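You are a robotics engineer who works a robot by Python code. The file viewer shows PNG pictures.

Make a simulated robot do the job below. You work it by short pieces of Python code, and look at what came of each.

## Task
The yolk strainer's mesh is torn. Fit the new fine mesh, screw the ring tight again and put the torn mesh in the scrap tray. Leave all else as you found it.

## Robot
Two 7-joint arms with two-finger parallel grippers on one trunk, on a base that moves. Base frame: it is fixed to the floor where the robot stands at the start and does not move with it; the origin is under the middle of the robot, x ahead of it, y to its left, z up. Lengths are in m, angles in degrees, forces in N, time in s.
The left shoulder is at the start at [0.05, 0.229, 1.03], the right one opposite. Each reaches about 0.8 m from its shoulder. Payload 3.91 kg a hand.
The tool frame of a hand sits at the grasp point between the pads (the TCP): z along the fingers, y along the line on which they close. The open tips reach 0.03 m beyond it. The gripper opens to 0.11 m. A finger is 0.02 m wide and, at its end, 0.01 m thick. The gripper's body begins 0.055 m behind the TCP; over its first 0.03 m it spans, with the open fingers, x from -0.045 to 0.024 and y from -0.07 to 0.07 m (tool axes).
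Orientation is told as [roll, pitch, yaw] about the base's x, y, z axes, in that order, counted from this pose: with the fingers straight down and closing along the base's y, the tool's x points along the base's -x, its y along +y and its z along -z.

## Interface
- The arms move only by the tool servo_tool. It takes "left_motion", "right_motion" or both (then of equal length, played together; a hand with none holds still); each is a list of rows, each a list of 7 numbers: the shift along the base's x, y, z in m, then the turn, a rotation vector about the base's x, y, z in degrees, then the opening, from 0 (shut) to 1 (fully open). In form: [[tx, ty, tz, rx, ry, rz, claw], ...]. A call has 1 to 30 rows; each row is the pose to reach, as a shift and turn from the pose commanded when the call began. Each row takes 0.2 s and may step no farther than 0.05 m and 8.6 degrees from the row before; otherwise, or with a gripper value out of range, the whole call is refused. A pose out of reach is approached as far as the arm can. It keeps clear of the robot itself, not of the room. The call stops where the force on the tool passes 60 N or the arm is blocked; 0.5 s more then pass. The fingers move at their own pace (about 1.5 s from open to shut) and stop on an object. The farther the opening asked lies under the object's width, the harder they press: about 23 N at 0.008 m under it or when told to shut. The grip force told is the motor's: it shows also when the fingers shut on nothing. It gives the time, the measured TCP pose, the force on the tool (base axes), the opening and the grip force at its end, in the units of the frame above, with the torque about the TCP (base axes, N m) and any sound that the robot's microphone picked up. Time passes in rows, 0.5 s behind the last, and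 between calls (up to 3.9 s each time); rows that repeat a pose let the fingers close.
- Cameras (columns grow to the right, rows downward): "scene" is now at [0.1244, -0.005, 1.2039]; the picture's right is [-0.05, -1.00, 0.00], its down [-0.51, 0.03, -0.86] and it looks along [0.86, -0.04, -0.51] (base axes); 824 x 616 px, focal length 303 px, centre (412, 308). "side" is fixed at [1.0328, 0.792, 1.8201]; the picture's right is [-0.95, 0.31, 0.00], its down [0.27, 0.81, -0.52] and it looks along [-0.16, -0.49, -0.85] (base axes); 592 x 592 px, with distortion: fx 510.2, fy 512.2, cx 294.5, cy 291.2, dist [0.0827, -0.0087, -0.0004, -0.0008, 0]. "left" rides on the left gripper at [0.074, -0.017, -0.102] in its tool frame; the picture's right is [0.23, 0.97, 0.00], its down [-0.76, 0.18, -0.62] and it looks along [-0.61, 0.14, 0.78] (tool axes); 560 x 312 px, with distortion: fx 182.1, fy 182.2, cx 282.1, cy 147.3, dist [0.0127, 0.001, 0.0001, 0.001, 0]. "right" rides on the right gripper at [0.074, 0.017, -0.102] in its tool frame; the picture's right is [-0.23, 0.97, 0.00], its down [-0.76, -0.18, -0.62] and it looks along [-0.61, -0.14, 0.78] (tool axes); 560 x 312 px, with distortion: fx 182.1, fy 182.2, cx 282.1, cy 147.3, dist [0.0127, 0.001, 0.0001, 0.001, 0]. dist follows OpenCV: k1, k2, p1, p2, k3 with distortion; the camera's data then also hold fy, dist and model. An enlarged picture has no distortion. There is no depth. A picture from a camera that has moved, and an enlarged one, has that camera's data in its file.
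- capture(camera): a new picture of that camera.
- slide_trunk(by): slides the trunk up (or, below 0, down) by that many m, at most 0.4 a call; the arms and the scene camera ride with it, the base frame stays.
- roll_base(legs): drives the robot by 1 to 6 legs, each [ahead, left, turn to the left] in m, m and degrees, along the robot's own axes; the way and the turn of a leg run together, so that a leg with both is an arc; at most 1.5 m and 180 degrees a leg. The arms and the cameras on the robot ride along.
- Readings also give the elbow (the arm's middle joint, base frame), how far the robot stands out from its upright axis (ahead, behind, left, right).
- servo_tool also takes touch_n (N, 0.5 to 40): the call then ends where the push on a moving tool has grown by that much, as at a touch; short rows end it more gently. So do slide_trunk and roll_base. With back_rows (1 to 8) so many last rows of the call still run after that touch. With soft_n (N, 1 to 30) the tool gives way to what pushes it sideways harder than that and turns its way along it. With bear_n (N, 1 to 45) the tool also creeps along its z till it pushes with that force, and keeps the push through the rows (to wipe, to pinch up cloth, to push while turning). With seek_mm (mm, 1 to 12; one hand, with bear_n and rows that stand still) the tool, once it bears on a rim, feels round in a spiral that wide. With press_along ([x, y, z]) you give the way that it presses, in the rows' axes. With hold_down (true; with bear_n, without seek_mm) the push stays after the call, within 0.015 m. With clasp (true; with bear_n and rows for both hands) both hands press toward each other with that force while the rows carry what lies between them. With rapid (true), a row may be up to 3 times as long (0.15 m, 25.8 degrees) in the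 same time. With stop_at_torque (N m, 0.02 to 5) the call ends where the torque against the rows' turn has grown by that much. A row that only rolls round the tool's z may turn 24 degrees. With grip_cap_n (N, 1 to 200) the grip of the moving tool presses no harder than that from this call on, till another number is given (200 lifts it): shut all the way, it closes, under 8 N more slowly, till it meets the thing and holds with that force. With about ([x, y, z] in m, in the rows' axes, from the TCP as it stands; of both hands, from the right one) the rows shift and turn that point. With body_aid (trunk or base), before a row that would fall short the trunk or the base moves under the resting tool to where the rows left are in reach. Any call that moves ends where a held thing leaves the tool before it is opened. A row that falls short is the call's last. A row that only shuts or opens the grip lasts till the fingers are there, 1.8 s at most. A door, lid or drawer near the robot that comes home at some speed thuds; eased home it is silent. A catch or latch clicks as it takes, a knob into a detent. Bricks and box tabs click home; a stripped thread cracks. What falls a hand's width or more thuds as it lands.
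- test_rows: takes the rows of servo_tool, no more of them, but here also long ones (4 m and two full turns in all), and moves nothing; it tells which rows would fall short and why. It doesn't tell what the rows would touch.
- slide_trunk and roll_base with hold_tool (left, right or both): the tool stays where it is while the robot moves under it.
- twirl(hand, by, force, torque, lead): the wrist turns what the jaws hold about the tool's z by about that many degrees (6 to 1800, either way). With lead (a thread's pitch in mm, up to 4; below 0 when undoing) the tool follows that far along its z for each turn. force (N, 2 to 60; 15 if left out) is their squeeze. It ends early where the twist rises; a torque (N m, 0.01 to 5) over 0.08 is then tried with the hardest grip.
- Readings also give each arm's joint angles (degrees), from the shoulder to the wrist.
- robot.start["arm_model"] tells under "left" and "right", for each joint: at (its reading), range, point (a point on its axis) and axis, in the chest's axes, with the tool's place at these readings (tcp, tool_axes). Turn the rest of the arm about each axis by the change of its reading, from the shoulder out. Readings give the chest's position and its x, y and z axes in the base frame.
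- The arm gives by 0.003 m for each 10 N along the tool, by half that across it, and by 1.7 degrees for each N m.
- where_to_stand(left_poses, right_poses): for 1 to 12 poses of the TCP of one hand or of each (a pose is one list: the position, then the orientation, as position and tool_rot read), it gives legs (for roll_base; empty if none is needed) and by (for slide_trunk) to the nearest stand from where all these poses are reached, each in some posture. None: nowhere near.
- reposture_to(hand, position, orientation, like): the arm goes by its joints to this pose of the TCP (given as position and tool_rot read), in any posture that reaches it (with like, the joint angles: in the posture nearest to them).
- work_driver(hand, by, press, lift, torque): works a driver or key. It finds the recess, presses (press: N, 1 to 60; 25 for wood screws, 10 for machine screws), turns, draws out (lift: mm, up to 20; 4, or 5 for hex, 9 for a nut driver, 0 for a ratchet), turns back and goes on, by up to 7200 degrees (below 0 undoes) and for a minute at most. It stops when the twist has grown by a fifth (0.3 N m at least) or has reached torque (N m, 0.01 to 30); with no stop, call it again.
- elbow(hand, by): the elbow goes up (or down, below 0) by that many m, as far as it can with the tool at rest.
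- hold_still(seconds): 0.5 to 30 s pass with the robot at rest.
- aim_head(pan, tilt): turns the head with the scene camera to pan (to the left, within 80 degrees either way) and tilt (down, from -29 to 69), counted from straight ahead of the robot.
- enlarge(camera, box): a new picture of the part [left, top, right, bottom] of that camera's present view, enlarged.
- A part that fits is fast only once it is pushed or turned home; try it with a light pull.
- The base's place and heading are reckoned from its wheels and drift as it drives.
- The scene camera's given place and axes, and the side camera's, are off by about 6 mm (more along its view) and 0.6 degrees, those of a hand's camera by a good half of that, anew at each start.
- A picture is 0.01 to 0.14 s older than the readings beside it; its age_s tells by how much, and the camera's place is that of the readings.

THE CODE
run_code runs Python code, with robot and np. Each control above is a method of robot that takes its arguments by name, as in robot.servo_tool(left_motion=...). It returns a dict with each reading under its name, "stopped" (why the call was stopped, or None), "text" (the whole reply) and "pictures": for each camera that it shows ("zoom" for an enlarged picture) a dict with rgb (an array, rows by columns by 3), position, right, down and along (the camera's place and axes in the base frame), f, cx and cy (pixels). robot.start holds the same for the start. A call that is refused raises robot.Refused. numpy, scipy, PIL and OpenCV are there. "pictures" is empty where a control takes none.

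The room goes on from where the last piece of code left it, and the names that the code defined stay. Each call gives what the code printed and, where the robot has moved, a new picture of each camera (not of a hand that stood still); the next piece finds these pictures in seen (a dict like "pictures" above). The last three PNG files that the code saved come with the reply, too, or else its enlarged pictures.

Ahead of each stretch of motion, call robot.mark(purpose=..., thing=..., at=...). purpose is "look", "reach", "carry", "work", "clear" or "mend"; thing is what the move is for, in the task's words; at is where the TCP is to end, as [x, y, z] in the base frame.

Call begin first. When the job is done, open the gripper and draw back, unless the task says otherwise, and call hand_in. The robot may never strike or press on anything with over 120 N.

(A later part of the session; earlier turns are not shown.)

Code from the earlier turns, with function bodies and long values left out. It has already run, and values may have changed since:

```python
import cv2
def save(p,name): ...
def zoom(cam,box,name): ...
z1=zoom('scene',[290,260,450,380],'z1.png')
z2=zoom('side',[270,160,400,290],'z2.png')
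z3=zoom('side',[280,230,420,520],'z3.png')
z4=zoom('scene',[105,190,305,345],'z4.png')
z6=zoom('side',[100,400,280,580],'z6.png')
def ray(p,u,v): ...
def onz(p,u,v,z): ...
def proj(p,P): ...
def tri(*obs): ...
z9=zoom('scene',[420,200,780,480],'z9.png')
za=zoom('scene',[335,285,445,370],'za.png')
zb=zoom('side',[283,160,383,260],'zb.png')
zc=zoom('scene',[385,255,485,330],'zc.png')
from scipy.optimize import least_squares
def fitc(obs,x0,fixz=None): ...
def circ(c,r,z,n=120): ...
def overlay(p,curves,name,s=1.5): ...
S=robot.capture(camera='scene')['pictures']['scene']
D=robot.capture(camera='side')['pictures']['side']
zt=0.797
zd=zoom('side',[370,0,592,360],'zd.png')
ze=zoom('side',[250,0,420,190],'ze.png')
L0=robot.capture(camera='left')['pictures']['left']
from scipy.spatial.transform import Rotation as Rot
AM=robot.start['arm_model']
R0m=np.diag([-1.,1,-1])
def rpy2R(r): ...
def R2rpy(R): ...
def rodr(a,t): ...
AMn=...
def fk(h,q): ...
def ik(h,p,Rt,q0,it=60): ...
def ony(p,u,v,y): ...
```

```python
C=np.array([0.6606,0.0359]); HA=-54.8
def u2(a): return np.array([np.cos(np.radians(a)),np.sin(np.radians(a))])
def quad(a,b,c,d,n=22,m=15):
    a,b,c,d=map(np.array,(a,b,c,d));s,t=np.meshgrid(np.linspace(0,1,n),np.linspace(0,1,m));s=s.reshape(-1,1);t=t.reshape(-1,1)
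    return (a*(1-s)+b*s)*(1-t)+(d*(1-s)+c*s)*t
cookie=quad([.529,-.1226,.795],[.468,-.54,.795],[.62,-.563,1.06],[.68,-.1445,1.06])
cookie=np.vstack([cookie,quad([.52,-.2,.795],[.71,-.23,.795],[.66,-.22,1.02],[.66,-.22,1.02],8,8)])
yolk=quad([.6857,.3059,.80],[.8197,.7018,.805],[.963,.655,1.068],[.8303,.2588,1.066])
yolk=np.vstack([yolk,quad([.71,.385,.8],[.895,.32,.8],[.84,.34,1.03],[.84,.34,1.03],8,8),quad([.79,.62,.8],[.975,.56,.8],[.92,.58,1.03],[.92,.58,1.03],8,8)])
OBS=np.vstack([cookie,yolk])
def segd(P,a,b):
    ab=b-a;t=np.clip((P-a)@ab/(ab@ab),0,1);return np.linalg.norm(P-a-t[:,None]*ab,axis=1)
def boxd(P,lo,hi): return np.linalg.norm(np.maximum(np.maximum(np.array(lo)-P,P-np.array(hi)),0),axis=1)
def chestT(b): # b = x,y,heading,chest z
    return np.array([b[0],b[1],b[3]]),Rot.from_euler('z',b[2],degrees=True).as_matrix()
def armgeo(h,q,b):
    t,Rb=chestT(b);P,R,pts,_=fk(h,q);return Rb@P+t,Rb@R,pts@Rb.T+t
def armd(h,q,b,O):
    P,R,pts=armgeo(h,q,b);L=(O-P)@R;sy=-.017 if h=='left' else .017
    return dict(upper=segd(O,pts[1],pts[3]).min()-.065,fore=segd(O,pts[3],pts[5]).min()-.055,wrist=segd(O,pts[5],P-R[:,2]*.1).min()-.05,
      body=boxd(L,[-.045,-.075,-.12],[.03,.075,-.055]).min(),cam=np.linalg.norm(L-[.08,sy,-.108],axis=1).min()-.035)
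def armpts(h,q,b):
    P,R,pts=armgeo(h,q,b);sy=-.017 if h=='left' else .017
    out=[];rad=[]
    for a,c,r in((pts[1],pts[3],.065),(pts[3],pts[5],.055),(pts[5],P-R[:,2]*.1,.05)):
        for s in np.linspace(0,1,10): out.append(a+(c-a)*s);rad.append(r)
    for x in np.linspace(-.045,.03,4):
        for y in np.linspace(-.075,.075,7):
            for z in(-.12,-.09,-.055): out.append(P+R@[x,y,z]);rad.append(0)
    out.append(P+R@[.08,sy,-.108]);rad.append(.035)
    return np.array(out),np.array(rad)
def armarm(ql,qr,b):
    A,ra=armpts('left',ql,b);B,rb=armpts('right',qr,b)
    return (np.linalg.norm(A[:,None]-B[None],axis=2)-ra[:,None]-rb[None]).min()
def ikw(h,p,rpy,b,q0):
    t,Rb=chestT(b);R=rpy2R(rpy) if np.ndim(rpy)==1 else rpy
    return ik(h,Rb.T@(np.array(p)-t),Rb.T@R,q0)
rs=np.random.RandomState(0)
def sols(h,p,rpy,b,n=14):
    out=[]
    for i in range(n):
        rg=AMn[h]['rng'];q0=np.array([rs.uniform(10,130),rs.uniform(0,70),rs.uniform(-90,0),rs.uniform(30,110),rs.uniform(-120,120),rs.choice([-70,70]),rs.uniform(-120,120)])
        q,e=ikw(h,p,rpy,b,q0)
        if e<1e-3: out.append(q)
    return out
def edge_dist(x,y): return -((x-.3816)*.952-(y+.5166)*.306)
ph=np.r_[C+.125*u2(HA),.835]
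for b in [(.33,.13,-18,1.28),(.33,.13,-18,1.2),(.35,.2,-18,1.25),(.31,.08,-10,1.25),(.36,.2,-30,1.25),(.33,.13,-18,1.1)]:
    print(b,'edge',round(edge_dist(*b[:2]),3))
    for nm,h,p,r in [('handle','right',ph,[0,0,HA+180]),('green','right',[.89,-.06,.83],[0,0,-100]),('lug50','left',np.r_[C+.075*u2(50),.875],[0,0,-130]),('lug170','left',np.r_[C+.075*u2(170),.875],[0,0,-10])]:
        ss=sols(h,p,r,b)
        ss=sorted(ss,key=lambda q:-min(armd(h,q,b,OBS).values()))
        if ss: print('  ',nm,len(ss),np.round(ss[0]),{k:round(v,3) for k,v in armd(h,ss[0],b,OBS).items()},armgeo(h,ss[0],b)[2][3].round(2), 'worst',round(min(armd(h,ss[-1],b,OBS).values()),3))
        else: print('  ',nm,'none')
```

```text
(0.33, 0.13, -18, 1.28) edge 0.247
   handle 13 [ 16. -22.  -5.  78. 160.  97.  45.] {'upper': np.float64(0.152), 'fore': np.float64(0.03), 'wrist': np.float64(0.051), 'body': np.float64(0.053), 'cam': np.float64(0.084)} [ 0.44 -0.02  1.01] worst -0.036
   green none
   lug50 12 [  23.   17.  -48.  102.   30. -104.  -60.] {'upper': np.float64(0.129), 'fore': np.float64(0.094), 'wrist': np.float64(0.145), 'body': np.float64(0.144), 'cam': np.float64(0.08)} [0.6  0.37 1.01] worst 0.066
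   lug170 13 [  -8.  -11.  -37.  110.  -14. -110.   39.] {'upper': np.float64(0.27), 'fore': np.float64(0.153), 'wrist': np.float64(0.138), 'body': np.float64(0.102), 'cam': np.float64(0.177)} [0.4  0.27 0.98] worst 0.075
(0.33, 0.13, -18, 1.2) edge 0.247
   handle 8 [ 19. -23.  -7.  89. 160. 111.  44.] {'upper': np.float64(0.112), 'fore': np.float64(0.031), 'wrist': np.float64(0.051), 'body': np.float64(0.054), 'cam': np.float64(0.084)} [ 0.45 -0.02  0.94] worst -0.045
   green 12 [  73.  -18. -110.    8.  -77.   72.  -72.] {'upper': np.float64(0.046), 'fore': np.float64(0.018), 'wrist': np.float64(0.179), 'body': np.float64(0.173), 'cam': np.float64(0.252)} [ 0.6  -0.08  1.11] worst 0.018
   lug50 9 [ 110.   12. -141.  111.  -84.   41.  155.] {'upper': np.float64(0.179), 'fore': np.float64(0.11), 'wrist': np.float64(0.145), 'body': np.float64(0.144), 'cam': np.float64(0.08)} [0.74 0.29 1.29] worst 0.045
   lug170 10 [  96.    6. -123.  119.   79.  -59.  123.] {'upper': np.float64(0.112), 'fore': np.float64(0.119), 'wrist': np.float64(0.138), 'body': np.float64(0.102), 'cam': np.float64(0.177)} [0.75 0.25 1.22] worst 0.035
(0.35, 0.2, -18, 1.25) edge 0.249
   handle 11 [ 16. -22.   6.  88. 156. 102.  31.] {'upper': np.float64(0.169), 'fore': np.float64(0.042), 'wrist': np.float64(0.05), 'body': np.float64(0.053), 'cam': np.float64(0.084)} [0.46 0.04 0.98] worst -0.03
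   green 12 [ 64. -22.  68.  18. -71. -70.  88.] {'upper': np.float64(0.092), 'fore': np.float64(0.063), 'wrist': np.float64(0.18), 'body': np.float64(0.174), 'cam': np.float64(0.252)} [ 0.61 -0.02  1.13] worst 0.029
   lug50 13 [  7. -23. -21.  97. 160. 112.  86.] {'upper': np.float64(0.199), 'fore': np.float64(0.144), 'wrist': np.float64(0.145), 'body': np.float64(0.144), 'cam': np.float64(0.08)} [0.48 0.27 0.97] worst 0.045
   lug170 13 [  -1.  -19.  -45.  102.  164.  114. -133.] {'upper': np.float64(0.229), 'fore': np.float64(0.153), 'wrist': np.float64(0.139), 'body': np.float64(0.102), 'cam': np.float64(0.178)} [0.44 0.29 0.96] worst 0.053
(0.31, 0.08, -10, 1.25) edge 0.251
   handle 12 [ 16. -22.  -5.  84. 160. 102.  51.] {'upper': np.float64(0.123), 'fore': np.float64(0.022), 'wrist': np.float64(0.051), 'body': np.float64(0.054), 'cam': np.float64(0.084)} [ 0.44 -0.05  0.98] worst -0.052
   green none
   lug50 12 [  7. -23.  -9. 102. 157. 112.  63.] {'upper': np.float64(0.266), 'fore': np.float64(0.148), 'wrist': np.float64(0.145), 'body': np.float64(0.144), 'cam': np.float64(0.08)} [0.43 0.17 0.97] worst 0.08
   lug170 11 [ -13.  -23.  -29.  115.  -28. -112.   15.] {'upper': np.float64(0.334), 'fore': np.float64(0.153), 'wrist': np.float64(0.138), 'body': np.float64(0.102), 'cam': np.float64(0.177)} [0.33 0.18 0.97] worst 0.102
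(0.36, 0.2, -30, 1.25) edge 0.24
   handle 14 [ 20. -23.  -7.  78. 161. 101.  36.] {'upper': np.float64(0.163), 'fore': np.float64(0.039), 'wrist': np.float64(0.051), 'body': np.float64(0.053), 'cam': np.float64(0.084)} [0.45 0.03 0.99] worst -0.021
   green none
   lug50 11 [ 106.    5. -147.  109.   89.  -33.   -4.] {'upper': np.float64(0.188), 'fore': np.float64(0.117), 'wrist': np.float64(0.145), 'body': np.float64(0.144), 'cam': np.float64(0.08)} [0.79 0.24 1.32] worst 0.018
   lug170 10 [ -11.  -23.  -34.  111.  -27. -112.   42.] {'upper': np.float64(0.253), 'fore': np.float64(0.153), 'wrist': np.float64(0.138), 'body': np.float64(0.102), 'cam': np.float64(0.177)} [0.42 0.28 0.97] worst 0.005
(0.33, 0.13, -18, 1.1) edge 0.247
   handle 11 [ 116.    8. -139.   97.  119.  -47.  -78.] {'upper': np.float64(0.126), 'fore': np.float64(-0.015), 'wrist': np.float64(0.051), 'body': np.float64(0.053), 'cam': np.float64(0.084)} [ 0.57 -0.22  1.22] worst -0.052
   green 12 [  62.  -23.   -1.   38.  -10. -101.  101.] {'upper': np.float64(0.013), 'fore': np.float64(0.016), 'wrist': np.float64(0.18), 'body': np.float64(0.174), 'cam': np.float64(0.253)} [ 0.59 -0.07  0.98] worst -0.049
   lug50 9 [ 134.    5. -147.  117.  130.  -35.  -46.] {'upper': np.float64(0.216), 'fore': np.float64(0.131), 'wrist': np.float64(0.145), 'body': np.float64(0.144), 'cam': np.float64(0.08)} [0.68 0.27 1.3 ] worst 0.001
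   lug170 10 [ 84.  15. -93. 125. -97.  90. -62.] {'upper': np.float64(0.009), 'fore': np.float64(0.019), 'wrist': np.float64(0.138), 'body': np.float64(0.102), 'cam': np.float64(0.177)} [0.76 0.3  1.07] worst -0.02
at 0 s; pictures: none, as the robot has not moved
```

```python
def swivel_family(h,p,rpy,b,q0,step=4,n=70):
    t,Rb=chestT(b);R=rpy2R(rpy) if np.ndim(rpy)==1 else rpy;pp=Rb.T@(np.array(p)-t);RR=Rb.T@R;rng=AMn[h]['rng']
    out=[q0]
    for sgn in(1,-1):
        q=q0.copy();prev=None
        for i in range(n):
            P,Rr,pts,axs=fk(h,q);J=np.vstack([np.cross(axs,P-pts).T,axs.T]);nv=np.linalg.svd(J)[2][-1]
            if prev is None: nv=nv*sgn*np.sign(nv[2])
            elif nv@prev<0: nv=-nv
            prev=nv;qn=q+step*nv
            if (qn<rng[:,0]).any() or (qn>rng[:,1]).any(): break
            q,e=ik(h,pp,RR,qn)
            if e>1e-3:break
            out=out+[q] if sgn>0 else [q]+out
    return out
ph=np.r_[C+.125*u2(HA),.835]
for b in [(.35,.17,-18,1.28),(.36,.2,-18,1.24),(.35,.15,-8,1.26)]:
    print(b,round(edge_dist(*b[:2]),3))
    qls=[]
    for th in (50,110,170):
        q,e=ikw('left',np.r_[C+.075*u2(th),.875],[0,0,th-180],b,[50,35,-60,95,70,-80,-20]);qls.append(q);print('  L',th,q.round(),round(e,4),round(min(armd('left',q,b,OBS).values()),3),armgeo('left',q,b)[2][3].round(2))
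    for q0 in ([50,35,-60,95,-70,80,60],[50,35,-60,95,110,-80,-120]):
        q,e=ikw('right',ph,[0,0,HA+180],b,q0)
        if e>1e-3: print('fail');continue
        for q in swivel_family('right',ph,[0,0,HA+180],b,q)[::4]:
            d=armd('right',q,b,OBS)
            print('  R',q.round(),armgeo('right',q,b)[2][3].round(2),'card',round(min(d.values()),3),'arms',[round(armarm(ql,q,b),3) for ql in qls])
        print()
```

```text
.049)]
  R [  65.   33.  -96.   92. -112.   72.  100.] [ 0.52 -0.26  1.13] card -0.032 arms [np.float64(0.016), np.float64(0.09), np.float64(0.049)]
  R [  58.   33.  -85.   92. -118.   78.   97.] [ 0.51 -0.25  1.1 ] card -0.034 arms [np.float64(0.016), np.float64(0.09), np.float64(0.049)]
  R [  50.   32.  -75.   92. -124.   84.   94.] [ 0.49 -0.24  1.07] card -0.03 arms [np.float64(0.016), np.float64(0.09), np.float64(0.048)]
  R [  43.   30.  -64.   92. -130.   89.   90.] [ 0.48 -0.23  1.04] card -0.029 arms [np.float64(0.016), np.float64(0.09), np.float64(0.041)]
  R [  36.   26.  -54.   92. -137.   95.   85.] [ 0.47 -0.21  1.02] card -0.023 arms [np.float64(0.016), np.float64(0.09), np.float64(0.033)]
  R [  30.   22.  -45.   92. -144.   99.   79.] [ 0.46 -0.18  0.99] card -0.018 arms [np.float64(0.016), np.float64(0.09), np.float64(0.022)]
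  R [  25.   16.  -36.   92. -152.  103.   73.] [ 0.45 -0.15  0.97] card -0.008 arms [np.float64(0.016), np.float64(0.089), np.float64(0.011)]
  R [  21.   10.  -28.   92. -161.  106.   66.] [ 0.44 -0.12  0.96] card 0.002 arms [np.float64(0.016), np.float64(0.074), np.float64(-0.001)]

  R [  98.   15. -146.   92.  100.  -36.  -75.] [ 0.6  -0.19  1.27] card 0.001 arms [np.float64(0.016), np.float64(0.09), np.float64(0.049)]
  R [  93.   21. -137.   92.   92.  -44.  -74.] [ 0.59 -0.22  1.24] card -0.009 arms [np.float64(0.016), np.float64(0.09), np.float64(0.049)]
  R [  87.   26. -128.   92.   85.  -51.  -74.] [ 0.57 -0.24  1.21] card -0.02 arms [np.float64(0.016), np.float64(0.09), np.float64(0.049)]
  R [  81.   29. -118.   92.   79.  -59.  -75.] [ 0.55 -0.25  1.18] card -0.029 arms [np.float64(0.016), np.float64(0.09), np.float64(0.049)]
  R [  73.   32. -107.   92.   73.  -65.  -77.] [ 0.54 -0.25  1.16] card -0.034 arms [np.float64(0.016), np.float64(0.09), np.float64(0.049)]
  R [ 65.  33. -96.  92.  68. -72. -80.] [ 0.52 -0.26  1.13] card -0.032 arms [np.float64(0.016), np.float64(0.09), np.float64(0.049)]
  R [ 58.  33. -85.  92.  62. -78. -83.] [ 0.51 -0.25  1.1 ] card -0.034 arms [np.float64(0.016), np.float64(0.09), np.float64(0.049)]
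  R [ 50.  32. -75.  92.  56. -84. -86.] [ 0.49 -0.24  1.07] card -0.03 arms [np.float64(0.016), np.float64(0.09), np.float64(0.048)]
  R [ 43.  30. -64.  92.  50. -89. -90.] [ 0.48 -0.23  1.04] card -0.029 arms [np.float64(0.016), np.float64(0.09), np.float64(0.041)]
  R [ 36.  26. -54.  92.  43. -95. -95.] [ 0.47 -0.21  1.02] card -0.023 arms [np.float64(0.016), np.float64(0.09), np.float64(0.033)]
  R [  30.   22.  -45.   92.   36.  -99. -101.] [ 0.46 -0.18  0.99] card -0.018 arms [np.float64(0.016), np.float64(0.09), np.float64(0.022)]
  R [  25.   16.  -36.   92.   28. -103. -107.] [ 0.45 -0.15  0.97] card -0.008 arms [np.float64(0.016), np.float64(0.089), np.float64(0.011)]
  R [  21.   10.  -28.   92.   19. -106. -114.] [ 0.44 -0.12  0.96] card 0.002 arms [np.float64(0.016), np.float64(0.074), np.float64(-0.001)]
  R [  18.    3.  -20.   92.   10. -108. -122.] [ 0.44 -0.08  0.95] card 0.014 arms [np.float64(0.016), np.float64(0.058), np.float64(-0.013)]
  R [  16.   -3.  -13.   92.    0. -109. -130.] [ 0.44 -0.04  0.95] card 0.025 arms [np.float64(0.016), np.float64(0.038), np.float64(-0.027)]
  R [  15.  -11.   -6.   92.   -9. -108. -138.] [ 0.45 -0.01  0.95] card 0.034 arms [np.float64(0.016), np.float64(0.018), np.float64(-0.042)]
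  R [  15.  -18.    1.   92.  -19. -106. -145.] [0.45 0.03 0.96] card 0.04 arms [np.float64(0.016), np.float64(-0.002), np.float64(-0.052)]

(0.35, 0.15, -8, 1.26) 0.234
  L 50 [ 53.  14. -84.  96.  54. -90. -42.] 0.0001 0.068 [0.68 0.39 1.08]
  L 110 [ 42.  16. -81. 109.  44. -98.  24.] 0.0001 0.104 [0.64 0.41 1.04]
  L 170 [  30.    2.  -76.  104.   31. -107.   82.] 0.0 0.102 [0.59 0.34 0.99]
  R [  94.   21. -145.   97.  -92.   37.  122.] [ 0.65 -0.22  1.27] card 0.0 arms [np.float64(0.016), np.float64(0.09), np.float64(0.049)]
  R [  89.   27. -136.   97.  -98.   45.  121.] [ 0.63 -0.25  1.24] card -0.011 arms [np.float64(0.016), np.float64(0.09), np.float64(0.049)]
  R [  83.   32. -126.   97. -104.   52.  119.] [ 0.61 -0.27  1.21] card -0.023 arms [np.float64(0.016), np.float64(0.09), np.float64(0.049)]
  R [  75.   35. -115.   97. -109.   59.  116.] [ 0.6  -0.28  1.18] card -0.035 arms [np.float64(0.016), np.float64(0.09), np.float64(0.049)]
  R [  67.   37. -104.   97. -113.   66.  114.] [ 0.58 -0.29  1.16] card -0.045 arms [np.float64(0.016), np.float64(0.09), np.float64(0.049)]
  R [  59.   38.  -93.   97. -118.   72.  111.] [ 0.56 -0.29  1.13] card -0.049 arms [np.float64(0.016), np.float64(0.09), np.float64(0.049)]
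  R [  51.   38.  -82.   97. -123.   77.  107.] [ 0.54 -0.29  1.1 ] card -0.045 arms [np.float64(0.016), np.float64(0.09), np.float64(0.049)]
  R [  43.   37.  -71.   97. -128.   83.  103.] [ 0.52 -0.28  1.07] card -0.046 arms [np.float64(0.016), np.float64(0.09), np.float64(0.049)]
  R [  35.   34.  -61.   97. -133.   88.   99.] [ 0.51 -0.26  1.05] card -0.042 arms [np.float64(0.016), np.float64(0.09), np.float64(0.049)]
  R [  29.   30.  -51.   97. -140.   93.   93.] [ 0.49 -0.24  1.02] card -0.038 arms [np.float64(0.016), np.float64(0.09), np.float64(0.044)]
  R [  23.   25.  -41.   97. -147.   98.   87.] [ 0.47 -0.22  1.  ] card -0.031 arms [np.float64(0.016), np.float64(0.09), np.float64(0.037)]
  R [  18.   19.  -33.   97. -154.  102.   81.] [ 0.46 -0.19  0.98] card -0.022 arms [np.float64(0.016), np.float64(0.09), np.float64(0.025)]
  R [  14.   12.  -25.   97. -163.  104.   73.] [ 0.45 -0.15  0.97] card -0.01 arms [np.float64(0.016), np.float64(0.089), np.float64(0.012)]

  R [  94.   21. -145.   97.   88.  -37.  -58.] [ 0.65 -0.22  1.27] card 0.0 arms [np.float64(0.016), np.float64(0.09), np.float64(0.049)]
  R [  89.   27. -136.   97.   82.  -45.  -59.] [ 0.63 -0.25  1.24] card -0.011 arms [np.float64(0.016), np.float64(0.09), np.float64(0.049)]
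  R [  83.   32. -126.   97.   76.  -52.  -61.] [ 0.61 -0.27  1.21] card -0.023 arms [np.float64(0.016), np.float64(0.09), np.float64(0.049)]
  R [  75.   35. -115.   97.   71.  -59.  -64.] [ 0.6  -0.28  1.18] card -0.035 arms [np.float64(0.016), np.float64(0.09), np.float64(0.049)]
  R [  67.   37. -104.   97.   67.  -66.  -66.] [ 0.58 -0.29  1.16] card -0.045 arms [np.float64(0.016), np.float64(0.09), np.float64(0.049)]
  R [ 59.  38. -93.  97.  62. -72. -69.] [ 0.56 -0.29  1.13] card -0.049 arms [np.float64(0.016), np.float64(0.09), np.float64(0.049)]
  R [ 51.  38. -82.  97.  57. -77. -73.] [ 0.54 -0.29  1.1 ] card -0.045 arms [np.float64(0.016), np.float64(0.09), np.float64(0.049)]
  R [ 43.  37. -71.  97.  52. -83. -77.] [ 0.52 -0.28  1.07] card -0.046 arms [np.float64(0.016), np.float64(0.09), np.float64(0.049)]
  R [ 35.  34. -61.  97.  47. -88. -81.] [ 0.51 -0.26  1.05] card -0.042 arms [np.float64(0.016), np.float64(0.09), np.float64(0.049)]
  R [ 29.  30. -51.  97.  40. -93. -87.] [ 0.49 -0.24  1.02] card -0.038 arms [np.float64(0.016), np.float64(0.09), np.float64(0.044)]
  R [ 23.  25. -41.  97.  33. -98. -93.] [ 0.47 -0.22  1.  ] card -0.031 arms [np.float64(0.016), np.float64(0.09), np.float64(0.037)]
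  R [  18.   19.  -33.   97.   26. -102.  -99.] [ 0.46 -0.19  0.98] card -0.022 arms [np.float64(0.016), np.float64(0.09), np.float64(0.025)]
  R [  14.   12.  -25.   97.   17. -104. -107.] [ 0.45 -0.15  0.97] card -0.01 arms [np.float64(0.016), np.float64(0.089), np.float64(0.012)]
  R [  11.    5.  -17.   97.    9. -106. -115.] [ 0.44 -0.12  0.96] card 0.002 arms [np.float64(0.016), np.float64(0.074), np.float64(-0.001)]
  R [  10.   -2.  -10.   97.   -0. -107. -123.] [ 0.44 -0.08  0.96] card 0.015 arms [np.float64(0.016), np.float64(0.057), np.float64(-0.013)]
  R [   9.  -10.   -3.   97.  -10. -106. -131.] [ 0.44 -0.04  0.96] card 0.026 arms [np.float64(0.016), np.float64(0.036), np.float64(-0.028)]
  R [   9.  -17.    4.   97.  -18. -104. -139.] [ 0.44 -0.    0.97] card 0.035 arms [np.float64(0.016), np.float64(0.014), np.float64(-0.048)]
at 0 s; pictures: none, as the robot has not moved
```

```python
np.set_printoptions(legacy='1.25')
def Rz(a): return Rot.from_euler('z',a,degrees=True).as_matrix()
def radial_pose(th,r,z,cam_in=True,tilt=0,c=None):
    # fingers close tangentially; tilt>0 leans the wrist outward
    c=C if c is None else c
    R=rpy2R([0,0,th if cam_in else th+180]); tang=np.r_[u2(th+90),0]
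    R=Rot.from_rotvec(np.radians(tilt)*tang).as_matrix()@R
    tip=np.r_[c+r*u2(th),z]   # a point 0.022 past the TCP
    return tip-R[:,2]*.022,R
def swiv(h,q,b):
    _,_,pts=armgeo(h,q,b);s,e,w=pts[1],pts[3],pts[5];a=(w-s)/np.linalg.norm(w-s);dn=np.array([0,0,-1.]);dn-=a*(dn@a);dn/=np.linalg.norm(dn);side=np.cross(a,dn)*(1 if h=='left' else -1)
    v=e-s;return np.degrees(np.arctan2(v@side,v@dn))
def fam(h,p,R,b,sw=(30,50,70,90,110)):
    for q0 in ([50,35,-60,95,70,-80,0],[50,35,-60,95,-70,80,0],[50,35,-60,95,70,-80,120],[50,35,-60,95,70,-80,-120],[50,35,-60,95,-70,80,120],[50,35,-60,95,-70,80,-120]):
        q,e=ikw(h,p,R,b,q0)
        if e<1e-3: break
    else: return {}
    F=swivel_family(h,p,R,b,q,step=6,n=45);s=np.array([swiv(h,q,b) for q in F])
    return {w:F[np.argmin(abs(s-w))] for w in sw if abs(s-w).min()<8}
def evalopt(b,ha,tiltL,ths,tiltR,camL_in=False):
    p,R=radial_pose(ha,.125,.813,camL_in,tiltL);FL=fam('left',p,R,b)
    FR=[]
    for th in ths:
        p,R=radial_pose(th,.074,.853,True,tiltR);FR.append(fam('right',p,R,b))
    print('b',b,'edge',round(edge_dist(*b[:2]),3),'ha',ha,'tL',tiltL,'tR',tiltR)
    print('   R card',[{w:round(min(armd('right',q,b,OBS).values()),3) for w,q in F.items()} for F in FR])
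    for w,ql in FL.items():
        print('   Lsw',w,'card',round(min(armd('left',ql,b,OBS).values()),3),'arms',[round(armarm(ql,F[sorted(F,key=lambda k:abs(k-70))[0]],b),3) if F else None for F in FR],ql.round())
b=(.33,.08,-18,1.22)
evalopt(b,HA,0,(110,170,230),0)
evalopt(b,HA,15,(110,170,230),20)
evalopt(b,-20,0,(110,170,230),0)
evalopt(b,10,0,(115,175,235),0)
evalopt(b,10,15,(115,175,235),0)
```

```text
b (0.33, 0.08, -18, 1.22) edge 0.232 ha -54.8 tL 0 tR 0
   R card [{30: 0.053, 50: 0.03, 70: 0.024, 90: 0.039, 110: 0.084}, {30: 0.061, 50: 0.041, 70: 0.03, 90: 0.042, 110: 0.075}, {30: 0.035, 50: 0.035, 70: 0.034, 90: 0.035, 110: 0.035}]
   Lsw 30 card 0.046 arms [-0.073, -0.046, -0.056] [  37.    1.  -53.   81.   30. -102. -163.]
   Lsw 50 card 0.046 arms [-0.045, -0.029, -0.04] [  45.    6.  -66.   81.   43.  -96. -155.]
   Lsw 70 card 0.045 arms [-0.023, -0.008, -0.019] [  58.   10.  -84.   81.   59.  -86. -146.]
   Lsw 90 card 0.046 arms [-0.01, 0.006, -0.003] [  71.    9. -102.   81.   73.  -73. -141.]
   Lsw 110 card 0.046 arms [0.003, 0.017, -0.003] [  84.    4. -119.   81.   88.  -60. -138.]
b (0.33, 0.08, -18, 1.22) edge 0.232 ha -54.8 tL 15 tR 20
   R card [{50: 0.036, 70: 0.031, 90: 0.049}, {30: 0.077, 50: 0.044, 70: 0.028, 90: 0.037, 110: 0.084}, {30: 0.004}]
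   Lsw 30 card 0.045 arms [-0.107, -0.014, -0.026] [  42.   -8.  -50.   62.   30. -111. -168.]
   Lsw 50 card 0.045 arms [-0.085, 0.012, -0.007] [  51.   -3.  -67.   62.   50. -104. -160.]
   Lsw 70 card 0.045 arms [-0.051, 0.035, 0.012] [  61.   -0.  -85.   62.   69.  -95. -154.]
   Lsw 90 card 0.045 arms [-0.016, 0.053, 0.015] [  72.   -1. -103.   62.   87.  -84. -152.]
   Lsw 110 card 0.045 arms [0.01, 0.064, 0.015] [  80.   -4. -117.   62.  101.  -75. -152.]
b (0.33, 0.08, -18, 1.22) edge 0.232 ha -20 tL 0 tR 0
   R card [{30: 0.053, 50: 0.03, 70: 0.024, 90: 0.039, 110: 0.084}, {30: 0.061, 50: 0.041, 70: 0.03, 90: 0.042, 110: 0.075}, {30: 0.035, 50: 0.035, 70: 0.034, 90: 0.035, 110: 0.035}]
   Lsw 30 card 0.072 arms [-0.047, 0.001, -0.016] [  33.    7.  -43.   84.   27. -104. -139.]
   Lsw 50 card 0.044 arms [-0.029, 0.016, -0.0] [  43.   15.  -60.   84.   44.  -96. -128.]
   Lsw 70 card 0.035 arms [0.003, 0.027, 0.013] [  56.   19.  -78.   84.   58.  -86. -119.]
   Lsw 90 card 0.041 arms [0.018, 0.032, 0.021] [  72.   19. -101.   84.   74.  -72. -113.]
   Lsw 110 card 0.072 arms [0.026, 0.032, 0.022] [  85.   15. -120.   84.   88.  -58. -111.]
b (0.33, 0.08, -18, 1.22) edge 0.232 ha 10 tL 0 tR 0
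   R card [{30: 0.053, 50: 0.03, 70: 0.023, 90: 0.04, 110: 0.085}, {30: 0.062, 50: 0.042, 70: 0.031, 90: 0.044, 110: 0.075}, {30: 0.037, 50: 0.035, 70: 0.031, 90: 0.033, 110: 0.037}]
   Lsw 30 card 0.066 arms [-0.037, 0.034, 0.017] [  26.   13.  -36.   93.   26. -107. -115.]
   Lsw 50 card 0.036 arms [-0.002, 0.04, 0.024] [  39.   24.  -55.   93.   45.  -97. -101.]
   Lsw 70 card 0.025 arms [0.013, 0.04, 0.024] [ 52.  30. -74.  93.  57. -87. -93.]
   Lsw 90 card 0.025 arms [0.023, 0.04, 0.024] [ 69.  31. -98.  93.  70. -73. -86.]
   Lsw 110 card 0.044 arms [0.023, 0.04, 0.024] [  86.   26. -121.   93.   84.  -57.  -82.]
b (0.33, 0.08, -18, 1.22) edge 0.232 ha 10 tL 15 tR 0
   R card [{30: 0.053, 50: 0.03, 70: 0.023, 90: 0.04, 110: 0.085}, {30: 0.062, 50: 0.042, 70: 0.031, 90: 0.044, 110: 0.075}, {30: 0.037, 50: 0.035, 70: 0.031, 90: 0.033, 110: 0.037}]
   Lsw 30 card 0.044 arms [-0.009, 0.071, 0.054] [  33.   13.  -34.   81.   42. -109. -117.]
   Lsw 50 card 0.02 arms [0.022, 0.079, 0.064] [  41.   22.  -52.   81.   58. -100. -109.]
   Lsw 70 card 0.009 arms [0.048, 0.079, 0.064] [  53.   28.  -71.   81.   73.  -88. -104.]
   Lsw 90 card 0.008 arms [0.051, 0.079, 0.064] [  68.   30.  -95.   81.   89.  -74. -101.]
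   Lsw 110 card 0.024 arms [0.051, 0.079, 0.064] [  83.   26. -119.   81.  106.  -60. -103.]
at 0 s; pictures: none, as the robot has not moved
```

```python
from scipy.spatial import cKDTree
TREE=cKDTree(OBS)
BODY=np.array([[x,y,z] for x in np.linspace(-.045,.027,3) for y in np.linspace(-.072,.072,5) for z in(-.12,-.055)])
def simple(h,P,R,b,sw):
    t,Rb=chestT(b);s=t+Rb@[.05,.229 if h=='left' else -.229,0];w=P-R[:,2]*.19;d=np.linalg.norm(w-s)
    over=max(0,d-.595);d2=min(d,.595);a=(w-s)/d;x=(.3106**2-.3006**2+d2*d2)/(2*d2);r=np.sqrt(.3106**2-x*x)
    dn=np.array([0,0,-1.]);dn-=a*(dn@a);dn/=np.linalg.norm(dn);side=np.cross(a,dn)*(1 if h=='left' else -1)
    e=s+a*x+r*(dn*np.cos(np.radians(sw))+side*np.sin(np.radians(sw)))
    l=np.linspace(0,1,8)[:,None]
    pts=np.vstack([s+(e-s)*l,e+(w-e)*l,w+R[:,2]*np.array([[.045],[.09]]),P+BODY@R.T,P+R@[.08,-.017 if h=='left' else .017,-.108]])
    rad=np.r_[[.065]*8,[.055]*8,[.05]*2,[0]*len(BODY),.035]
    return pts,rad,over
def cardc(g): return (TREE.query(g[0])[0]-g[1]).min()-3*g[2]
def pairc(g,k): return (np.linalg.norm(g[0][:,None]-k[0][None],axis=2)-g[1][:,None]-k[1][None]).min()
def score(b,hold,ha,tH,ths,tT,camT_in,c=C,sws=(40,65,90),verbose=False,mesh=True):
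    turn='left' if hold=='right' else 'right'
    P,R=radial_pose(ha,.125,.813,False,tH,c);G=[simple(hold,P,R,b,s) for s in sws]
    a=min(cardc(g) for g in G);bb=1;cc=1
    for th in ths:
        P,R=radial_pose(th,.074,.853,camT_in,tT,c)
        for s,g in zip(sws,G):
            k=simple(turn,P,R,b,s);bb=min(bb,cardc(k));cc=min(cc,pairc(g,k))
    m=1
    if mesh:
        t,Rb=chestT(b);s=t+Rb@[.05,.229 if hold=='left' else -.229,0];v=s[:2]-[.942,-.071];v/=np.linalg.norm(v)
        P=np.r_[np.array([.942,-.071])+.054*v,.83];R=rpy2R([0,0,np.degrees(np.arctan2(v[1],v[0]))+90])
        m=min(cardc(simple(hold,P,R,b,s)) for s in sws)
    if verbose: print(np.round([a,bb,cc,m],3))
    return min(a,bb,cc,m)
from scipy.optimize import differential_evolution
def run(hold,harange,mesh=True,camin=True,rel=105):
    def dec(x):
        v,e,hd,z,ha,tH,tT=x
        b=(.3816+.306*v-.952*e,-.5166+.952*v+.306*e,hd,z);return b,hold,ha,tH,(ha+rel,ha+rel+60,ha+rel+120),tT,camin
    r=differential_evolution(lambda x:-score(*dec(x),mesh=mesh),[(.4,.85),(.22,.45),(-50,20),(1.1,1.27),harange,(0,20),(0,25)],popsize=8,maxiter=25,seed=1,polish=False)
    print(hold,harange,mesh,np.round(r.x,2),np.round(dec(r.x)[0],3),end=' ');score(*dec(r.x),verbose=True,mesh=mesh)
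import time;t0=time.time()
run('right',(-55,-54.8),False); run('left',(-55,-54.8),True,rel=165); run('left',(-20,20)); run('left',(70,110));print(time.time()-t0)
```

```text
right (-55, -54.8) False [  0.7    0.38 -22.08   1.24 -54.8    0.42  22.46] [  0.23    0.263 -22.078   1.239] [0.016 0.043 0.018 1.   ]
left (-55, -54.8) True [  0.74   0.25 -45.41   1.27 -54.86   0.57  22.71] [  0.37    0.268 -45.409   1.269] [0.018 0.02  0.    0.007]
left (-20, 20) True [  0.59   0.35 -45.26   1.27  19.35  13.27  13.34] [  0.233   0.152 -45.262   1.268] [0.025 0.025 0.023 0.043]
left (70, 110) True [  0.59   0.3  -42.96   1.24  87.83  12.43   0.65] [  0.27    0.134 -42.961   1.242] [0.057 0.052 0.052 0.06 ]
35.341323137283325
at 0 s; pictures: none, as the robot has not moved
```

```python
def meshscore(h,b,sws,tilt=0):
    t,Rb=chestT(b);s=t+Rb@[.05,.229 if h=='left' else -.229,0];v=s[:2]-[.942,-.071];v/=np.linalg.norm(v)
    P=np.r_[np.array([.942,-.071])+.054*v,.83];R=rpy2R([0,0,np.degrees(np.arctan2(v[1],v[0]))+90])
    return min(cardc(simple(h,P,R,b,s)) for s in sws)
def score2(b,hold,ha,tH,ths,tT,cin,swH,swT,verbose=False,mesh=True,rH=.12):
    turn='left' if hold=='right' else 'right'
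    P,R=radial_pose(ha,rH,.813,False,tH);G=[simple(hold,P,R,b,s) for s in (swH-8,swH+8)]
    a=min(cardc(g) for g in G);bb=1;cc=1
    for th in ths:
        P,R=radial_pose(th,.074,.853,cin,tT)
        for s,g in zip((swT-15,swT+15),G):
            k=simple(turn,P,R,b,s);bb=min(bb,cardc(k));cc=min(cc,pairc(g,k))
    m=meshscore(hold,(b[0],b[1],b[2],min(b[3],1.2)),(swH-8,swH+8)) if mesh else 1
    if verbose: print(np.round([a,bb,cc,m],3))
    return min(a,bb,cc,m)
def run2(hold,harange,mesh=True,camin=True,rel=105,swr=(20,122),tTr=(0,25)):
    def dec(x):
        v,e,hd,z,ha,tH,tT,s1,s2=x
        b=(.3816+.306*v-.952*e,-.5166+.952*v+.306*e,hd,z);return b,hold,ha,tH,(ha+rel,ha+rel+60,ha+rel+120),tT,camin,s1,s2
    r=differential_evolution(lambda x:-score2(*dec(x),mesh=mesh),[(.4,.85),(.21,.45),(-50,20),(1.1,1.275),harange,(-5,20),tTr,swr,(30,110)],popsize=8,maxiter=40,seed=1,polish=False)
    print(hold,harange,mesh,camin,np.round(r.x,2),np.round(dec(r.x)[0],3),end=' ');score2(*dec(r.x),verbose=True,mesh=mesh)
t0=time.time()
run2('right',(-55,-54.8),True);run2('right',(-55,-54.8),True,False); run2('right',(-55,-54.8),False); run2('left',(-55,-54.8),True,rel=165); run2('left',(-20,20));print(time.time()-t0)
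```

```text
right (-55, -54.8) True True [  0.83   0.31 -10.74   1.27 -54.83  -4.98  24.4   75.06  41.48] [  0.338   0.372 -10.739   1.266] [0.026 0.036 0.026 0.027]
right (-55, -54.8) True False [  0.84   0.31  -8.98   1.27 -54.98  -4.24   6.1  111.25  79.48] [ 0.347  0.382 -8.984  1.274] [0.024 0.031 0.025 0.065]
right (-55, -54.8) False True [  0.84   0.37 -22.45   1.27 -54.99  -2.46  24.77 120.84  62.02] [  0.288   0.391 -22.451   1.266] [0.037 0.037 0.035 1.   ]
left (-55, -54.8) True True [  0.58   0.21 -48.66   1.25 -54.88  19.85   0.01 117.28  87.91] [  0.354   0.097 -48.663   1.245] [0.05  0.038 0.034 0.05 ]
left (-20, 20) True True [  0.56   0.24 -43.73   1.24 -19.92  19.12   3.38 121.9  105.49] [  0.324   0.092 -43.733   1.24 ] [0.071 0.056 0.056 0.056]
68.2420060634613
at 0 s; pictures: none, as the robot has not moved
```

```python
for b in [(.354,.097,-48.7,1.245),(.345,.10,-46,1.245),(.33,.09,-46,1.24)]:
    print(b,round(edge_dist(*b[:2]),3))
    p,R=radial_pose(HA,.12,.81,False,20);FL=fam('left',p,R,b,sw=(70,90,105,120,130))
    FR=[]
    for th in (110,140,170,200,230):
        p,R=radial_pose(th,.074,.853,True,0);FR.append(fam('right',p,R,b,sw=(40,60,80,100)))
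        print('  R',th,{w:round(min(armd('right',q,b,OBS).values()),3) for w,q in FR[-1].items()},FR[-1].get(80,np.zeros(1)).round())
    for w,ql in FL.items():
        print('   Lsw',w,'card',round(min(armd('left',ql,b,OBS).values()),3),'arms',[round(armarm(ql,F[sorted(F,key=lambda k:abs(k-70))[0]],b),3) if F else None for F in FR],ql.round(),armgeo('left',ql,b)[2][3].round(2))
print(swiv('left',AMn['left']['at'],(0,0,0,1.03)),swiv('right',AMn['right']['at'],(0,0,0,1.03)))
```

```text
(0.354, 0.097, -48.7, 1.245) 0.214
  R 110 {} [0.]
  R 140 {40: 0.118, 60: 0.106, 80: 0.105} [  62.  -22. -108.   89.   64.  -84.  -72.]
  R 170 {40: 0.103, 60: 0.103, 80: 0.102, 100: 0.103} [  65.  -16. -109.   96.   65.  -82. -101.]
  R 200 {} [0.]
  R 230 {40: 0.035} [0.]
   Lsw 70 card 0.025 arms [None, 0.042, 0.045, None, 0.02] [  46.   35.  -71.   90.   69.  -96. -135.] [0.81 0.17 1.06]
   Lsw 90 card 0.052 arms [None, 0.059, 0.063, None, 0.02] [  63.   37.  -95.   90.   83.  -82. -131.] [0.84 0.15 1.12]
   Lsw 105 card 0.052 arms [None, 0.069, 0.072, None, 0.02] [  74.   34. -112.   90.   92.  -72. -131.] [0.85 0.13 1.16]
   Lsw 120 card 0.052 arms [None, 0.076, 0.072, None, 0.02] [  86.   28. -131.   90.  105.  -60. -133.] [0.84 0.09 1.21]
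   Lsw 130 card 0.052 arms [None, 0.078, 0.072, None, 0.02] [  90.   24. -138.   90.  111.  -55. -135.] [0.84 0.07 1.23]
(0.345, 0.1, -46, 1.245) 0.224
  R 110 {} [0.]
  R 140 {40: 0.117, 60: 0.107, 80: 0.105} [  66.  -21. -109.   89.   67.  -80.  -70.]
  R 170 {40: 0.103, 60: 0.103, 80: 0.102, 100: 0.103} [  65.  -14. -108.   96.   65.  -82. -100.]
  R 200 {} [0.]
  R 230 {40: 0.035} [0.]
   Lsw 70 card 0.029 arms [None, 0.038, 0.038, None, 0.02] [  48.   31.  -72.   85.   68.  -97. -138.] [0.79 0.17 1.06]
   Lsw 90 card 0.052 arms [None, 0.058, 0.058, None, 0.02] [  64.   33.  -96.   85.   84.  -83. -134.] [0.82 0.15 1.12]
   Lsw 105 card 0.052 arms [None, 0.067, 0.069, None, 0.02] [  75.   30. -112.   85.   94.  -73. -134.] [0.83 0.13 1.16]
   Lsw 120 card 0.052 arms [None, 0.074, 0.072, None, 0.02] [  84.   25. -127.   85.  105.  -63. -136.] [0.83 0.1  1.2 ]
   Lsw 130 card 0.052 arms [None, 0.078, 0.072, None, 0.02] [  90.   20. -138.   85.  115.  -56. -139.] [0.82 0.08 1.23]
(0.33, 0.09, -46, 1.24) 0.235
  R 110 {} [0.]
  R 140 {40: 0.12, 60: 0.11, 80: 0.109} [  60.  -23. -104.   84.   63.  -86.  -74.]
  R 170 {40: 0.103, 60: 0.103, 80: 0.103, 100: 0.103} [  66.  -17. -107.   92.   67.  -81. -102.]
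  R 200 {} [0.]
  R 230 {40: 0.035} [0.]
   Lsw 70 card 0.032 arms [None, 0.028, 0.034, None, 0.02] [  48.   33.  -71.   86.   69.  -97. -140.] [0.78 0.17 1.06]
   Lsw 90 card 0.052 arms [None, 0.048, 0.055, None, 0.02] [  64.   35.  -95.   86.   84.  -83. -136.] [0.81 0.15 1.12]
   Lsw 105 card 0.052 arms [None, 0.058, 0.066, None, 0.02] [  75.   33. -111.   86.   94.  -74. -136.] [0.82 0.13 1.16]
   Lsw 120 card 0.052 arms [None, 0.066, 0.072, None, 0.02] [  85.   28. -127.   86.  104.  -64. -138.] [0.82 0.1  1.2 ]
   Lsw 130 card 0.052 arms [None, 0.071, 0.072, None, 0.02] [  91.   23. -138.   86.  114.  -57. -141.] [0.81 0.08 1.23]
78.75330761744708 78.55052413918932
at 0 s; pictures: none, as the robot has not moved
```

```python
def abd(h,g,b):
    t,Rb=chestT(b);v=Rb.T@(g[0][7]-g[0][0]);v/=np.linalg.norm(v);return np.degrees(np.arcsin(v[1]*(1 if h=='left' else -1)))
def score3(b,ha,tH,ths,tT,swH,swT,verbose=False,rH=.122):
    P,R=radial_pose(ha,rH,.81,False,tH);G=[simple('left',P,R,b,s) for s in (swH-8,swH+8)]
    a=min(cardc(g) for g in G);bb=1;cc=1;ab=min(abd('left',g,b) for g in G)
    for th in ths:
        P,R=radial_pose(th,.074,.853,True,tT)
        for s,g in zip((swT-15,swT+15),G):
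            k=simple('right',P,R,b,s);bb=min(bb,cardc(k));cc=min(cc,pairc(g,k));ab=min(ab,abd('right',k,b))
    m=meshscore('left',b,(swH-8,swH+8))
    if verbose: print(np.round([a,bb,cc,m,ab],3))
    return min(a,bb,cc,m,.04+(ab+12)*.005)
def run3(harange,th0=None):
    def dec(x):
        v,e,hd,z,ha,tH,tT,s1,s2=x
        t=th0 if th0 else ha+105
        b=(.3816+.306*v-.952*e,-.5166+.952*v+.306*e,hd,z);return b,ha,tH,(t,t+60,t+120),tT,s1,s2
    r=differential_evolution(lambda x:-score3(*dec(x)),[(.45,.8),(.2,.4),(-50,10),(1.15,1.27),harange,(0,30),(0,20),(80,122),(50,110)],popsize=8,maxiter=40,seed=1,polish=False)
    print(harange,th0,np.round(r.x,2),np.round(dec(r.x)[0],3),end=' ');score3(*dec(r.x),verbose=True)
run3((-55,-54.8),110);run3((-55,-54.8),100);run3((-55,-54.8),120);run3((-30,-29))
```

```text
(-55, -54.8) 110 [  0.7    0.21 -45.91   1.26 -54.91  23.57   0.   110.25  52.01] [  0.392   0.216 -45.91    1.26 ] [ 0.055  0.038  0.039  0.043 -6.146]
(-55, -54.8) 100 [  0.73   0.22 -49.23   1.26 -54.84  20.25   0.   116.28  60.46] [  0.399   0.249 -49.226   1.26 ] [ 0.053  0.04   0.043  0.056 -6.135]
(-55, -54.8) 120 [  0.7    0.24 -46.13   1.23 -54.8   22.64   0.05 121.59  59.53] [  0.364   0.225 -46.132   1.229] [ 0.055  0.041  0.033  0.047 -6.641]
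(-30, -29) None [  0.74   0.2  -48.05   1.27 -29.18  27.09   0.1  121.63  62.04] [  0.419   0.253 -48.052   1.266] [ 0.068  0.075  0.067  0.071 -6.066]
at 0 s; pictures: none, as the robot has not moved
```

```python
def ik_sw(h,p,R,b,sw,q0):
    t,Rb=chestT(b);pp=Rb.T@(np.array(p)-t);RR=Rb.T@R;rng=AMn[h]['rng']
    def f(q):
        P,Rr,pts,_=fk(h,q);return np.r_[(P-pp)*10,Rot.from_matrix(Rr@RR.T).as_rotvec(),(swiv(h,q,b)-sw)*.005]
    s=least_squares(f,np.clip(q0,rng[:,0]+1,rng[:,1]-1),bounds=(rng[:,0],rng[:,1]),max_nfev=60)
    return s.x,np.linalg.norm(s.fun)
for b in [(.385,.22,-45,1.25),(.37,.18,-40,1.25),(.355,.15,-35,1.25)]:
    print(b,round(edge_dist(*b[:2]),3))
    QR={}
    for th in (110,170,230):
        p,R=radial_pose(th,.074,.853,True,0);row=[]
        for sw in (45,65,85):
            q,e=ik_sw('right',p,R,b,sw,[55,0,-80,90,-115,85,100-(th-110)*1.1]);QR[th,sw]=q
            row.append((sw,round(e,2),round(min(armd('right',q,b,OBS).values()),3),int(q[1])))
        print('  R',th,row,QR[th,65].round())
    p,R=radial_pose(HA,.122,.81,False,22)
    for sw in (80,95,110,125):
        ql,e=ik_sw('left',p,R,b,sw,[70,30,-110,85,90,-75,-135])
        print('   Lsw',sw,round(e,2),'card',round(min(armd('left',ql,b,OBS).values()),3),'arms',[round(armarm(ql,QR[th,65],b),3) for th in(110,170,230)],ql.round(),armgeo('left',ql,b)[2][3].round(2))
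```

```text
(0.385, 0.22, -45, 1.25) 0.222
  R 110 [(45, 0.0, 0.127, -1), (65, 0.0, 0.114, -1), (85, 0.0, 0.113, -4)] [  55.   -1.  -96.   99. -125.   91.  127.]
  R 170 [(45, 0.0, 0.103, 11), (65, 0.0, 0.103, 12), (85, 0.0, 0.103, 9)] [  53.   13.  -94.  111. -128.   92.   64.]
  R 230 [(45, 0.0, 0.035, 14), (65, 0.0, 0.035, 18), (85, 0.0, 0.035, 17)] [  52.   18.  -85.  105. -126.   92.  -10.]
   Lsw 80 0.0 card 0.052 arms [0.034, 0.046, 0.026] [  63.    4.  -90.   51.   84.  -89. -143.] [0.78 0.15 1.11]
   Lsw 95 0.0 card 0.052 arms [0.044, 0.055, 0.026] [  69.    4. -104.   51.   97.  -82. -143.] [0.79 0.14 1.13]
   Lsw 110 0.0 card 0.052 arms [0.052, 0.061, 0.026] [  75.    1. -118.   51.  111.  -76. -144.] [0.79 0.13 1.16]
   Lsw 125 0.0 card 0.052 arms [0.057, 0.065, 0.026] [  80.   -2. -132.   51.  125.  -70. -147.] [0.78 0.11 1.18]
(0.37, 0.18, -40, 1.25) 0.224
  R 110 [(45, 0.0, 0.108, -4), (65, 0.0, 0.096, -4), (85, 0.0, 0.096, -8)] [  55.   -5.  -97.   96. -125.   91.  133.]
  R 170 [(45, 0.0, 0.103, 8), (65, 0.0, 0.103, 8), (85, 0.0, 0.103, 5)] [  54.    9.  -96.  110. -127.   92.   72.]
  R 230 [(45, 0.0, 0.035, 13), (65, 0.0, 0.035, 16), (85, 0.0, 0.035, 14)] [  53.   16.  -88.  106. -127.   92.   -1.]
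   Lsw 80 0.0 card 0.052 arms [0.025, 0.042, 0.026] [  63.    6.  -91.   55.   82.  -90. -144.] [0.77 0.15 1.11]
   Lsw 95 0.0 card 0.052 arms [0.036, 0.053, 0.026] [  69.    5. -105.   55.   96.  -82. -144.] [0.78 0.14 1.14]
   Lsw 110 0.0 card 0.052 arms [0.045, 0.061, 0.026] [  76.    2. -119.   55.  109.  -76. -145.] [0.78 0.13 1.16]
   Lsw 125 0.0 card 0.052 arms [0.052, 0.066, 0.026] [  81.   -2. -132.   55.  123.  -69. -149.] [0.77 0.11 1.19]
(0.355, 0.15, -35, 1.25) 0.229
  R 110 [(45, 0.0, 0.095, -6), (65, 0.0, 0.083, -6), (85, 0.0, 0.085, -9)] [  55.   -7.  -96.   93. -124.   90.  137.]
  R 170 [(45, 0.0, 0.103, 6), (65, 0.0, 0.093, 6), (85, 0.0, 0.092, 3)] [  54.    7.  -96.  108. -127.   92.   78.]
  R 230 [(45, 0.0, 0.035, 12), (65, 0.0, 0.035, 15), (85, 0.0, 0.035, 13)] [  53.   15.  -88.  107. -127.   92.    5.]
   Lsw 80 0.0 card 0.052 arms [0.009, 0.036, 0.026] [  63.    4.  -92.   55.   81.  -90. -147.] [0.76 0.15 1.11]
   Lsw 95 0.0 card 0.052 arms [0.023, 0.047, 0.026] [  69.    3. -105.   55.   94.  -83. -147.] [0.76 0.14 1.14]
   Lsw 110 0.0 card 0.052 arms [0.034, 0.056, 0.026] [  76.    1. -119.   55.  108.  -76. -148.] [0.76 0.13 1.16]
   Lsw 125 0.0 card 0.052 arms [0.042, 0.062, 0.026] [  81.   -3. -132.   55.  122.  -70. -152.] [0.76 0.11 1.19]
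at 0 s; pictures: none, as the robot has not moved
```

```python
last=robot.start
def show(r,hands=('left','right')):
    global last
    if 'left_position' in r or 'right_position' in r: last={**last,**r}
    print('t',r.get('time'),'stopped:',r.get('stopped'),'| base',r.get('robot x, y, heading'),'chest',r.get('chest position'))
    for h in hands:
        if h+'_position' in r:
            print(' ',h,r[h+'_position'],r[h+'_tool_rot'],'F',r[h+'_wrist_force'],'T',r[h+'_ft_torque'],'gap',r[h+'_finger_gap'],r[h+'_gripper_force'],'q',r[h+'_joint angles'],'sw',round(swiv(h,r[h+'_joint angles'],curb())))
    for k in r:
        if 'sound' in k or 'mean' in k: print('  ',k,r[k])
def curb():
    cp=last['chest position'];ax=np.array(last['chest axes']);return (cp[0],cp[1],np.degrees(np.arctan2(ax[0][1],ax[0][0])),cp[2])
def twist(x,y,hd):
    x0,y0,h0=last['robot x, y, heading'];d=Rz(-h0)[:2,:2]@[x-x0,y-y0];th=hd-h0
    k=1 if abs(th)<1e-3 else np.radians(th/2)/np.sin(np.radians(th/2));v=k*Rz(-th/2)[:2,:2]@d
    return [float(v[0]),float(v[1]),float(th)]
robot.mark(purpose='reach',thing='yolk strainer',at=[0.894,0.022,1.26])
r=robot.slide_trunk(by=0.22);show(r)
leg=twist(.385,.22,-45);print(leg)
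r=robot.roll_base(legs=[leg]);show(r);print(r['text'])
robot.mark(purpose='look',thing='yolk strainer',at=list(r['left_position']))
r=robot.aim_head(pan=15,tilt=58);show(r)
```

```text
t 3.4 stopped: None | base [-0.0026, 0.0026, -0.1] chest [0.0022, 0.0002, 1.2487]
  left [0.4999, 0.2192, 1.2604] [0.1, 0.0, 0.1] F [0.3, 0.0, 0.3] T [-0.02, -0.03, 0.0] gap 0.1099 0.0 q [104.9, 37.1, -75.2, 79.7, 98.4, -115.3, 46.2] sw 79
  right [0.3739, -0.1818, 1.2549] [-0.1, 0.0, 0.0] F [0.0, -0.6, 1.4] T [0.01, 0.02, 0.01] gap 0.1098 0.1 q [103.3, 44.3, -67.8, 110.2, -68.5, 115.3, -107.4] sw 78
[0.2817497774762818, 0.35852298878484784, -44.9]
t 11.0 stopped: stopped in leg 1: the robot was blocked (the scanner: something stands in the base's way); the commanded pose is now the measured one | base [0.352, 0.2118, -41.7] chest [0.3553, 0.215, 1.2475]
  left [0.8735, 0.0443, 1.2606] [0.0, -0.1, -41.9] F [0.1, 0.6, -0.7] T [0.0, 0.01, 0.01] gap 0.1099 0.0 q [105.0, 37.1, -75.2, 79.7, 98.4, -115.4, 46.1] sw 79
  right [0.5118, -0.171, 1.2555] [0.0, 0.0, -41.9] F [-0.5, -0.1, 0.3] T [0.02, -0.01, -0.03] gap 0.1098 0.0 q [103.3, 44.3, -67.8, 110.1, -68.4, 115.4, -107.4] sw 78
time: 11.0
left_position: [0.8735, 0.0443, 1.2606]
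left_tool_rot: [0.0, -0.1, -41.9]
left_wrist_force: [0.1, 0.6, -0.7]
left_ft_torque: [0.0, 0.01, 0.01]
left_finger_gap: 0.1099
left_gripper_force: 0.0
left_joint angles: [105.0, 37.1, -75.2, 79.7, 98.4, -115.4, 46.1]
left_elbow: [0.8434, 0.313, 1.3227]
right_position: [0.5118, -0.171, 1.2555]
right_tool_rot: [0.0, 0.0, -41.9]
right_wrist_force: [-0.5, -0.1, 0.3]
right_ft_torque: [0.02, -0.01, -0.03]
right_finger_gap: 0.1098
right_gripper_force: 0.0
right_joint angles: [103.3, 44.3, -67.8, 110.1, -68.4, 115.4, -107.4]
right_elbow: [0.2733, -0.2929, 1.3108]
trunk travel left (down, up): [-0.469, 0.034]
robot x, y, heading: [0.352, 0.2118, -41.7]
stands out: [0.549, 0.295, 0.47, 0.5]
chest position: [0.3553, 0.215, 1.2475]
chest axes: [[0.7445, -0.6677, 0.0], [0.6677, 0.7445, 0.0], [0.0, 0.0, 1.0]]
head pan, tilt: [-3.0, 30.6]
stops so far: 1
stopped in leg 1: the robot was blocked (the scanner: something stands in the base's way); the commanded pose is now the measured one
t 12.3 stopped: None | base [0.352, 0.2118, -41.7] chest [0.3553, 0.215, 1.2475]
  left [0.8735, 0.0443, 1.2606] [0.0, -0.1, -41.9] F [-0.3, 0.0, 0.2] T [-0.01, 0.01, 0.03] gap 0.1099 0.1 q [105.0, 37.1, -75.2, 79.7, 98.4, -115.4, 46.1] sw 79
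  right [0.5118, -0.171, 1.2555] [0.0, 0.0, -41.9] F [0.1, -0.3, 0.8] T [-0.01, 0.0, -0.01] gap 0.1098 0.1 q [103.3, 44.3, -67.8, 110.1, -68.4, 115.4, -107.4] sw 78
at 12 s; pictures: scene, right, left, side
```

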